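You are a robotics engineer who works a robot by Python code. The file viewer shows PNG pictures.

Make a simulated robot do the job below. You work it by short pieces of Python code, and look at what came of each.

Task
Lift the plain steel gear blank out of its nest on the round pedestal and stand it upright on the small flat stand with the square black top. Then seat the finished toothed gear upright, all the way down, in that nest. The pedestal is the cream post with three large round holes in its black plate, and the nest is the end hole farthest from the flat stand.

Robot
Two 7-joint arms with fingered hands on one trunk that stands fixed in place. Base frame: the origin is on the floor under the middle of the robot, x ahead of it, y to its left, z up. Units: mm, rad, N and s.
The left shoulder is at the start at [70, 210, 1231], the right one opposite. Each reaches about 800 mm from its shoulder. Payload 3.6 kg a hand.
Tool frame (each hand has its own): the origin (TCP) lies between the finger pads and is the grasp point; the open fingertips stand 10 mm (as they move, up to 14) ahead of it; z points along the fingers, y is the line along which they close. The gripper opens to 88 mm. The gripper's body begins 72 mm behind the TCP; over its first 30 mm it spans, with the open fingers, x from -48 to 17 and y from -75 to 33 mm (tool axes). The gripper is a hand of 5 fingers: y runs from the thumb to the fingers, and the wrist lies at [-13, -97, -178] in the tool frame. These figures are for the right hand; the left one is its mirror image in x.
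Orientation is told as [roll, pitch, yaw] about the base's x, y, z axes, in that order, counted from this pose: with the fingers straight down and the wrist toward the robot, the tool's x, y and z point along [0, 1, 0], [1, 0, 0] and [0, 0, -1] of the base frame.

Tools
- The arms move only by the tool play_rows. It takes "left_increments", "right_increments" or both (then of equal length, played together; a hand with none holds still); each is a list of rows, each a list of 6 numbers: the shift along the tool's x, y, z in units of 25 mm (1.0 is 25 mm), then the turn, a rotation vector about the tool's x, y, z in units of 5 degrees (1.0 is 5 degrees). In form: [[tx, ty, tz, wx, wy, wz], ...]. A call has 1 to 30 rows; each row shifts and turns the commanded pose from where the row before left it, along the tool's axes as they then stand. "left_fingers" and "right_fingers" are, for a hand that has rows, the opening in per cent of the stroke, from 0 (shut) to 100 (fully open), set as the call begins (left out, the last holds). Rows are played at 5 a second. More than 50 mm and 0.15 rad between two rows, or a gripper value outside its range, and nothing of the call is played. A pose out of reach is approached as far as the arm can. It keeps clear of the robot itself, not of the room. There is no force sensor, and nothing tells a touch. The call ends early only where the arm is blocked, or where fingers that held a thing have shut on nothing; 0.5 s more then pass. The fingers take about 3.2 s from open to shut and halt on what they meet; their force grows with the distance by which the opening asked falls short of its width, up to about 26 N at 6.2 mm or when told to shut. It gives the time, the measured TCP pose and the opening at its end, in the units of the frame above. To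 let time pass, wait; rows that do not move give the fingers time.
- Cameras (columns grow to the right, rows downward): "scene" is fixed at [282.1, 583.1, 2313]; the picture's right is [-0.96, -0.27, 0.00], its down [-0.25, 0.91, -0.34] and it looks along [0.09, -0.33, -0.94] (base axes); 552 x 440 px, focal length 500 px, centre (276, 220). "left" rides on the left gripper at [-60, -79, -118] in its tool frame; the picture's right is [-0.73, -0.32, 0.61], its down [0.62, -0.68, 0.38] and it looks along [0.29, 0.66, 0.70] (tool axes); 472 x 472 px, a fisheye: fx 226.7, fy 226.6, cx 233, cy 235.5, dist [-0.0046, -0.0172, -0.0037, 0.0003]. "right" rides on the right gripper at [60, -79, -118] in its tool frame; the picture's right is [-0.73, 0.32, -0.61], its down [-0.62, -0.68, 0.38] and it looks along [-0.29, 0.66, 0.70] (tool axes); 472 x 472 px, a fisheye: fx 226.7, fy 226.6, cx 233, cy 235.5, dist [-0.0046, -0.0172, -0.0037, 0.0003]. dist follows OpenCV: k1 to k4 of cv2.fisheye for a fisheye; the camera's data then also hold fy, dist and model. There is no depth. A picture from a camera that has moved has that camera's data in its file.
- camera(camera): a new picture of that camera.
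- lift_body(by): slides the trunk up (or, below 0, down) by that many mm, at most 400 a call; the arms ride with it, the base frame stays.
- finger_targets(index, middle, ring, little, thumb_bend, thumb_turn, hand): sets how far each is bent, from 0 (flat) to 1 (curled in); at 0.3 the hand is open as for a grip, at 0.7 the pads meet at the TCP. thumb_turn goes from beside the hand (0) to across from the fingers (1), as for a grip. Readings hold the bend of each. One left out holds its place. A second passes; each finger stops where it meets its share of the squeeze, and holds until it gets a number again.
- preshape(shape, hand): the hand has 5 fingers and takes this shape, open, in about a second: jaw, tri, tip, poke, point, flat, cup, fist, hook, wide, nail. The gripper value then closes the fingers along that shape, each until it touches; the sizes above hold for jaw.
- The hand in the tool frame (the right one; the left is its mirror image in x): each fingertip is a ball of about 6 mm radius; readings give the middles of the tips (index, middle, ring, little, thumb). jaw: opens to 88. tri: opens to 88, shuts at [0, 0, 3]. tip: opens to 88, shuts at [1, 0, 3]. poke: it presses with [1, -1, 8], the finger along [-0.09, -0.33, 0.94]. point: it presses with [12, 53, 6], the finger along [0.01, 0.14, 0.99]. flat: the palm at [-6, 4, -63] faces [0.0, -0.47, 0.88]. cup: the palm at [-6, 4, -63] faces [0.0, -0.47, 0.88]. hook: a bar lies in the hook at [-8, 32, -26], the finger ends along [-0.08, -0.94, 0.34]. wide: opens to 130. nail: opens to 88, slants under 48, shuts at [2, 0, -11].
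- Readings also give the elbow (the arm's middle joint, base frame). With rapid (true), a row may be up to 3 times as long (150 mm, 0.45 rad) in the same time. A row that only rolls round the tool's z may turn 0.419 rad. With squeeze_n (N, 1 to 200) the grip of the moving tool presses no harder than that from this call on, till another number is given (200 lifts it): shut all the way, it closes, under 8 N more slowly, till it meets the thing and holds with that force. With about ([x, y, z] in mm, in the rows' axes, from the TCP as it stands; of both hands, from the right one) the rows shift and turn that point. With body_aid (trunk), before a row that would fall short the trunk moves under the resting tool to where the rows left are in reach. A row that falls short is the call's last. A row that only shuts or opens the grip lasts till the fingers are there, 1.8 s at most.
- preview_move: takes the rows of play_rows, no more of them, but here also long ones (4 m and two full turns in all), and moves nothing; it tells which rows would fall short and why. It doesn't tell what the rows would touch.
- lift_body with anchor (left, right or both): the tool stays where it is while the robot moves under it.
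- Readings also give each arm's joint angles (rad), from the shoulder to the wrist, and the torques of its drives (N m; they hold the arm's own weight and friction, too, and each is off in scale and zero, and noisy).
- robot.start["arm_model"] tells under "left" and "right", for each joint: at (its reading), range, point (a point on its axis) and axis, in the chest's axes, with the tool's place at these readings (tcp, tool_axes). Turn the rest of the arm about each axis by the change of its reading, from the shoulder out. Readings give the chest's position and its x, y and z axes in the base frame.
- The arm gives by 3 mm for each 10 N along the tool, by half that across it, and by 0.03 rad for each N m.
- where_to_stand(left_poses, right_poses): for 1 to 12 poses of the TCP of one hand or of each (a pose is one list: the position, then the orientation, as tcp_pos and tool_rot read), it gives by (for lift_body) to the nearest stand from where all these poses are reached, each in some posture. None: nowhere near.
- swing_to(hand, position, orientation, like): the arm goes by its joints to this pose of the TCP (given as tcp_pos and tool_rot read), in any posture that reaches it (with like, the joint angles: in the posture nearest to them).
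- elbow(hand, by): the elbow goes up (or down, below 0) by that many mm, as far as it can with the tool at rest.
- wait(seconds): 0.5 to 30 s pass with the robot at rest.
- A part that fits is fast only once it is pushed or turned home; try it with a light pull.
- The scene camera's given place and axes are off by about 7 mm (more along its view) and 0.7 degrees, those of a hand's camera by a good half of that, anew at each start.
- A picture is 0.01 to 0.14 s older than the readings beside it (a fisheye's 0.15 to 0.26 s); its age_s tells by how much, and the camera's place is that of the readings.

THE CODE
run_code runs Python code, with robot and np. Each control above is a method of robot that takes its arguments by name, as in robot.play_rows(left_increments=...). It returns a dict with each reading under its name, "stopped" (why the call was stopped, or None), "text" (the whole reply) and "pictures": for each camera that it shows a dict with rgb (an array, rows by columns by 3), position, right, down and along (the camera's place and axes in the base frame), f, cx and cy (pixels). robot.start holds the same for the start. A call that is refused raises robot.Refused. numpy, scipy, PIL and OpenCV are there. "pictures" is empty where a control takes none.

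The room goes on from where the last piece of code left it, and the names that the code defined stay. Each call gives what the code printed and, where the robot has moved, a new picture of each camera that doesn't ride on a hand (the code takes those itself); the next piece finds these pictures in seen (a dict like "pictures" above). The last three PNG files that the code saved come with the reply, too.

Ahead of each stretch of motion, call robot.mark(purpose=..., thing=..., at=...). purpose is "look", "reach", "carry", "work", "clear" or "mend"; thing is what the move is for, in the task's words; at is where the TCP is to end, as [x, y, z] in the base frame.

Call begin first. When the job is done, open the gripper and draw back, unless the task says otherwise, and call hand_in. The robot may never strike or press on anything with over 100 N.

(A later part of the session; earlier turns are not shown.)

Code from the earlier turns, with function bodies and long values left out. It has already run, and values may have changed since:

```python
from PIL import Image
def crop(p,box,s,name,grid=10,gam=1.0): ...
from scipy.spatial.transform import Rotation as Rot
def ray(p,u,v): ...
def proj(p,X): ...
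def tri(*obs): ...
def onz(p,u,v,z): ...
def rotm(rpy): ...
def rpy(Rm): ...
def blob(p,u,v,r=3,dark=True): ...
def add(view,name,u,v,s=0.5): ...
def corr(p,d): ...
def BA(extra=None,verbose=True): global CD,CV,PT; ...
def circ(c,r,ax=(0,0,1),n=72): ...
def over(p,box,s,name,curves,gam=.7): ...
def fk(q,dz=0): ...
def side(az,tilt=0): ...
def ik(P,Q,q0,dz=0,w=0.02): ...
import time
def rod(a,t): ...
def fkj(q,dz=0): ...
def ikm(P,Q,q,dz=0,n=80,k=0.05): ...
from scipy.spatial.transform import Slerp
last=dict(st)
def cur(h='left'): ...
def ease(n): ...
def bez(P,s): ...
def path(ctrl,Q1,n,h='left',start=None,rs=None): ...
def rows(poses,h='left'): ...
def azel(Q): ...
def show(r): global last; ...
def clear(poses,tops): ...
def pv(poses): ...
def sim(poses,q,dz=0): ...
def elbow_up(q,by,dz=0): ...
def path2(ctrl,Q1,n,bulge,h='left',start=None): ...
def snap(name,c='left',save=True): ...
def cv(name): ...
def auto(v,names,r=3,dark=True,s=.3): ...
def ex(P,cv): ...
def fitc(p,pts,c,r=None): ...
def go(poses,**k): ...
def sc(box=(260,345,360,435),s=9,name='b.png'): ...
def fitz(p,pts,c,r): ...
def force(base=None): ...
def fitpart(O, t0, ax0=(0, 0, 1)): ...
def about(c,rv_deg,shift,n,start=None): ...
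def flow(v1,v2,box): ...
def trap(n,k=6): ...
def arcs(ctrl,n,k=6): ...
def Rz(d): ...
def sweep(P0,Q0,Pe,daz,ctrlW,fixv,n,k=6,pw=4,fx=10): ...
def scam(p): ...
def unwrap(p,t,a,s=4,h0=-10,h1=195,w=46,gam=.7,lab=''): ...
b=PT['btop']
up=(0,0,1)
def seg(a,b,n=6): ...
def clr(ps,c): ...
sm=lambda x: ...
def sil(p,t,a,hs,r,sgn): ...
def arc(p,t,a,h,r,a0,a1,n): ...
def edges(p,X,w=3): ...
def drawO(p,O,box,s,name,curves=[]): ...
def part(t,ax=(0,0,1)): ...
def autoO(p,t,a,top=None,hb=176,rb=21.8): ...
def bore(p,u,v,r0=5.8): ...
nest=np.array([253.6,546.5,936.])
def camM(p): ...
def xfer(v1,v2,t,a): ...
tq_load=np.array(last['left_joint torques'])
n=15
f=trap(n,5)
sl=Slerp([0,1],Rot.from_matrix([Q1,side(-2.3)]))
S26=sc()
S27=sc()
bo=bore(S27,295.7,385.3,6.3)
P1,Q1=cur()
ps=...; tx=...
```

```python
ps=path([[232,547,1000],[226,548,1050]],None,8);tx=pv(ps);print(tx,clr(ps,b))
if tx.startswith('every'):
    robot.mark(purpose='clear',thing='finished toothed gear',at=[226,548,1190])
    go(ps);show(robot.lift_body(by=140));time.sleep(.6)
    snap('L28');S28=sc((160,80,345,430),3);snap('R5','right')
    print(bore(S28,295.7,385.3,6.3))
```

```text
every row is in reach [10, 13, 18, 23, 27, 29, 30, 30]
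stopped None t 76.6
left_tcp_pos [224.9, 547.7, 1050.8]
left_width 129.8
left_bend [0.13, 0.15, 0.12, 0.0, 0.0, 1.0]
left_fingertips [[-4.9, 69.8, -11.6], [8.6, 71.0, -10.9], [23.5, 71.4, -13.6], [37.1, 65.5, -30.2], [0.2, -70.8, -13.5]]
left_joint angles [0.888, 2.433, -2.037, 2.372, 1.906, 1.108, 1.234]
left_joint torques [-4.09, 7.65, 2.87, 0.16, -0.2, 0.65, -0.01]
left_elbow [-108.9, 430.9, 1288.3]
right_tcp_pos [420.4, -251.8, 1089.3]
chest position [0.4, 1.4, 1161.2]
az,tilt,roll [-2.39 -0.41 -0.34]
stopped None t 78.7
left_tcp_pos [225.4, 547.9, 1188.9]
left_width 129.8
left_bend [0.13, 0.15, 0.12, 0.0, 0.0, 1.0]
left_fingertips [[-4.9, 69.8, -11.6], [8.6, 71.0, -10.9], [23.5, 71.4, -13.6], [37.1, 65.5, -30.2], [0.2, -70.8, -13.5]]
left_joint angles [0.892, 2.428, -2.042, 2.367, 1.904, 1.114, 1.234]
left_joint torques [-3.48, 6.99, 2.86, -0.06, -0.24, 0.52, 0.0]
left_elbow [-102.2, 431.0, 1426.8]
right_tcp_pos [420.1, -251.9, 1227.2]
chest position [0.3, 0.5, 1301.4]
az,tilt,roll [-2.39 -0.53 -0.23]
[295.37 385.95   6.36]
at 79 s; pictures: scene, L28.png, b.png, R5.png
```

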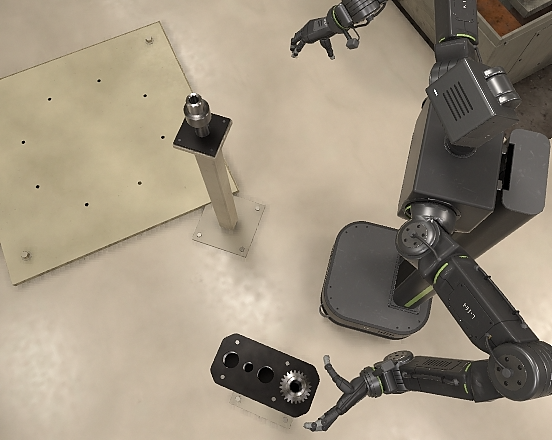

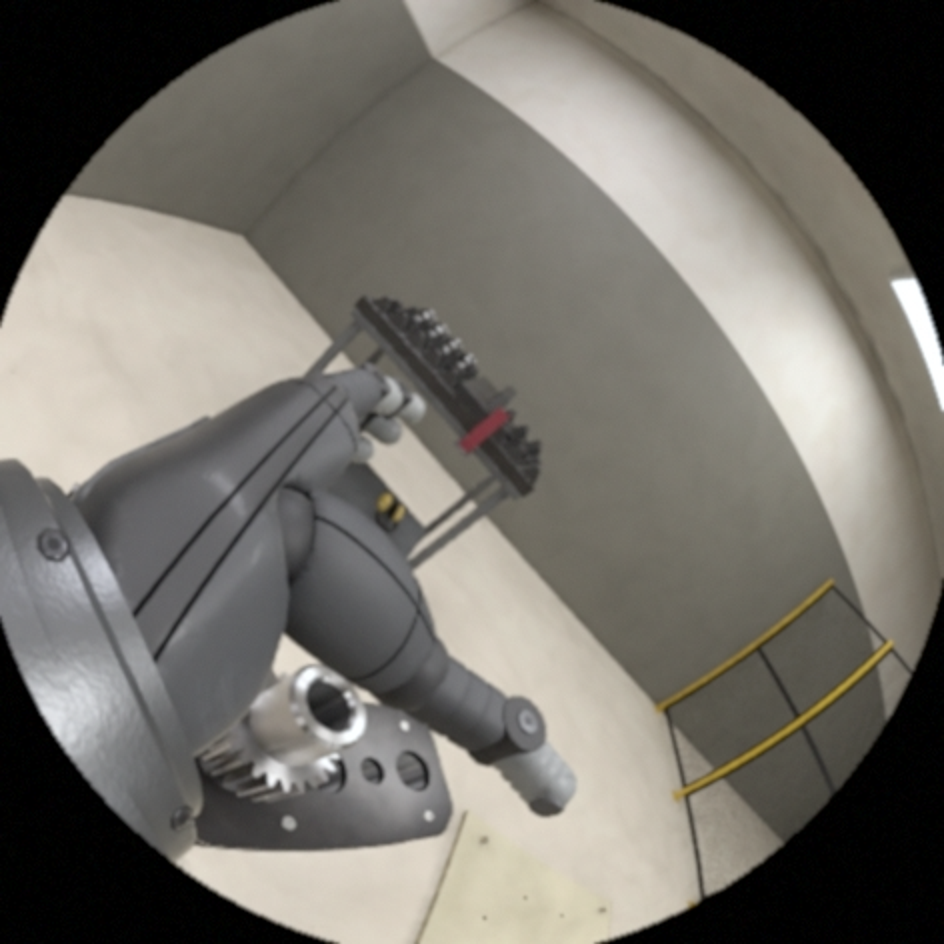

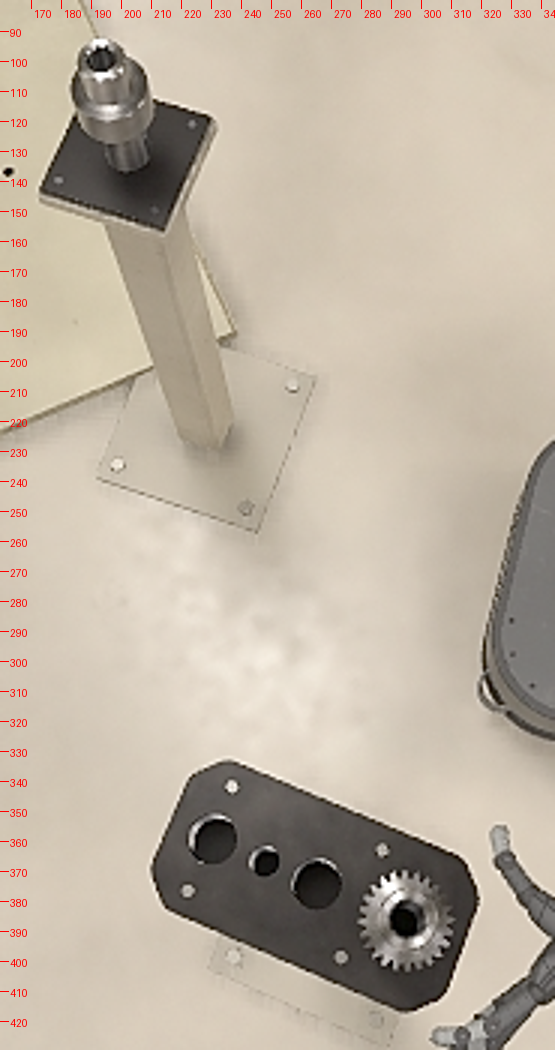

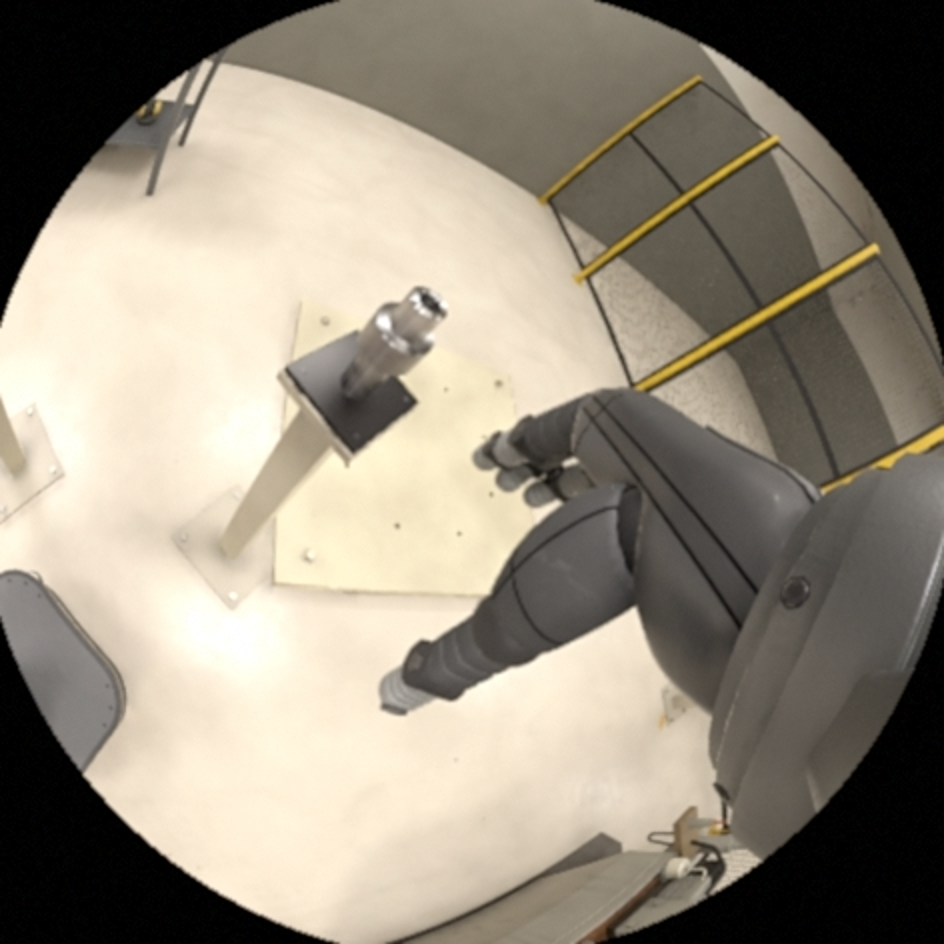

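Request:
hand_in()

```text
Handed in.
```

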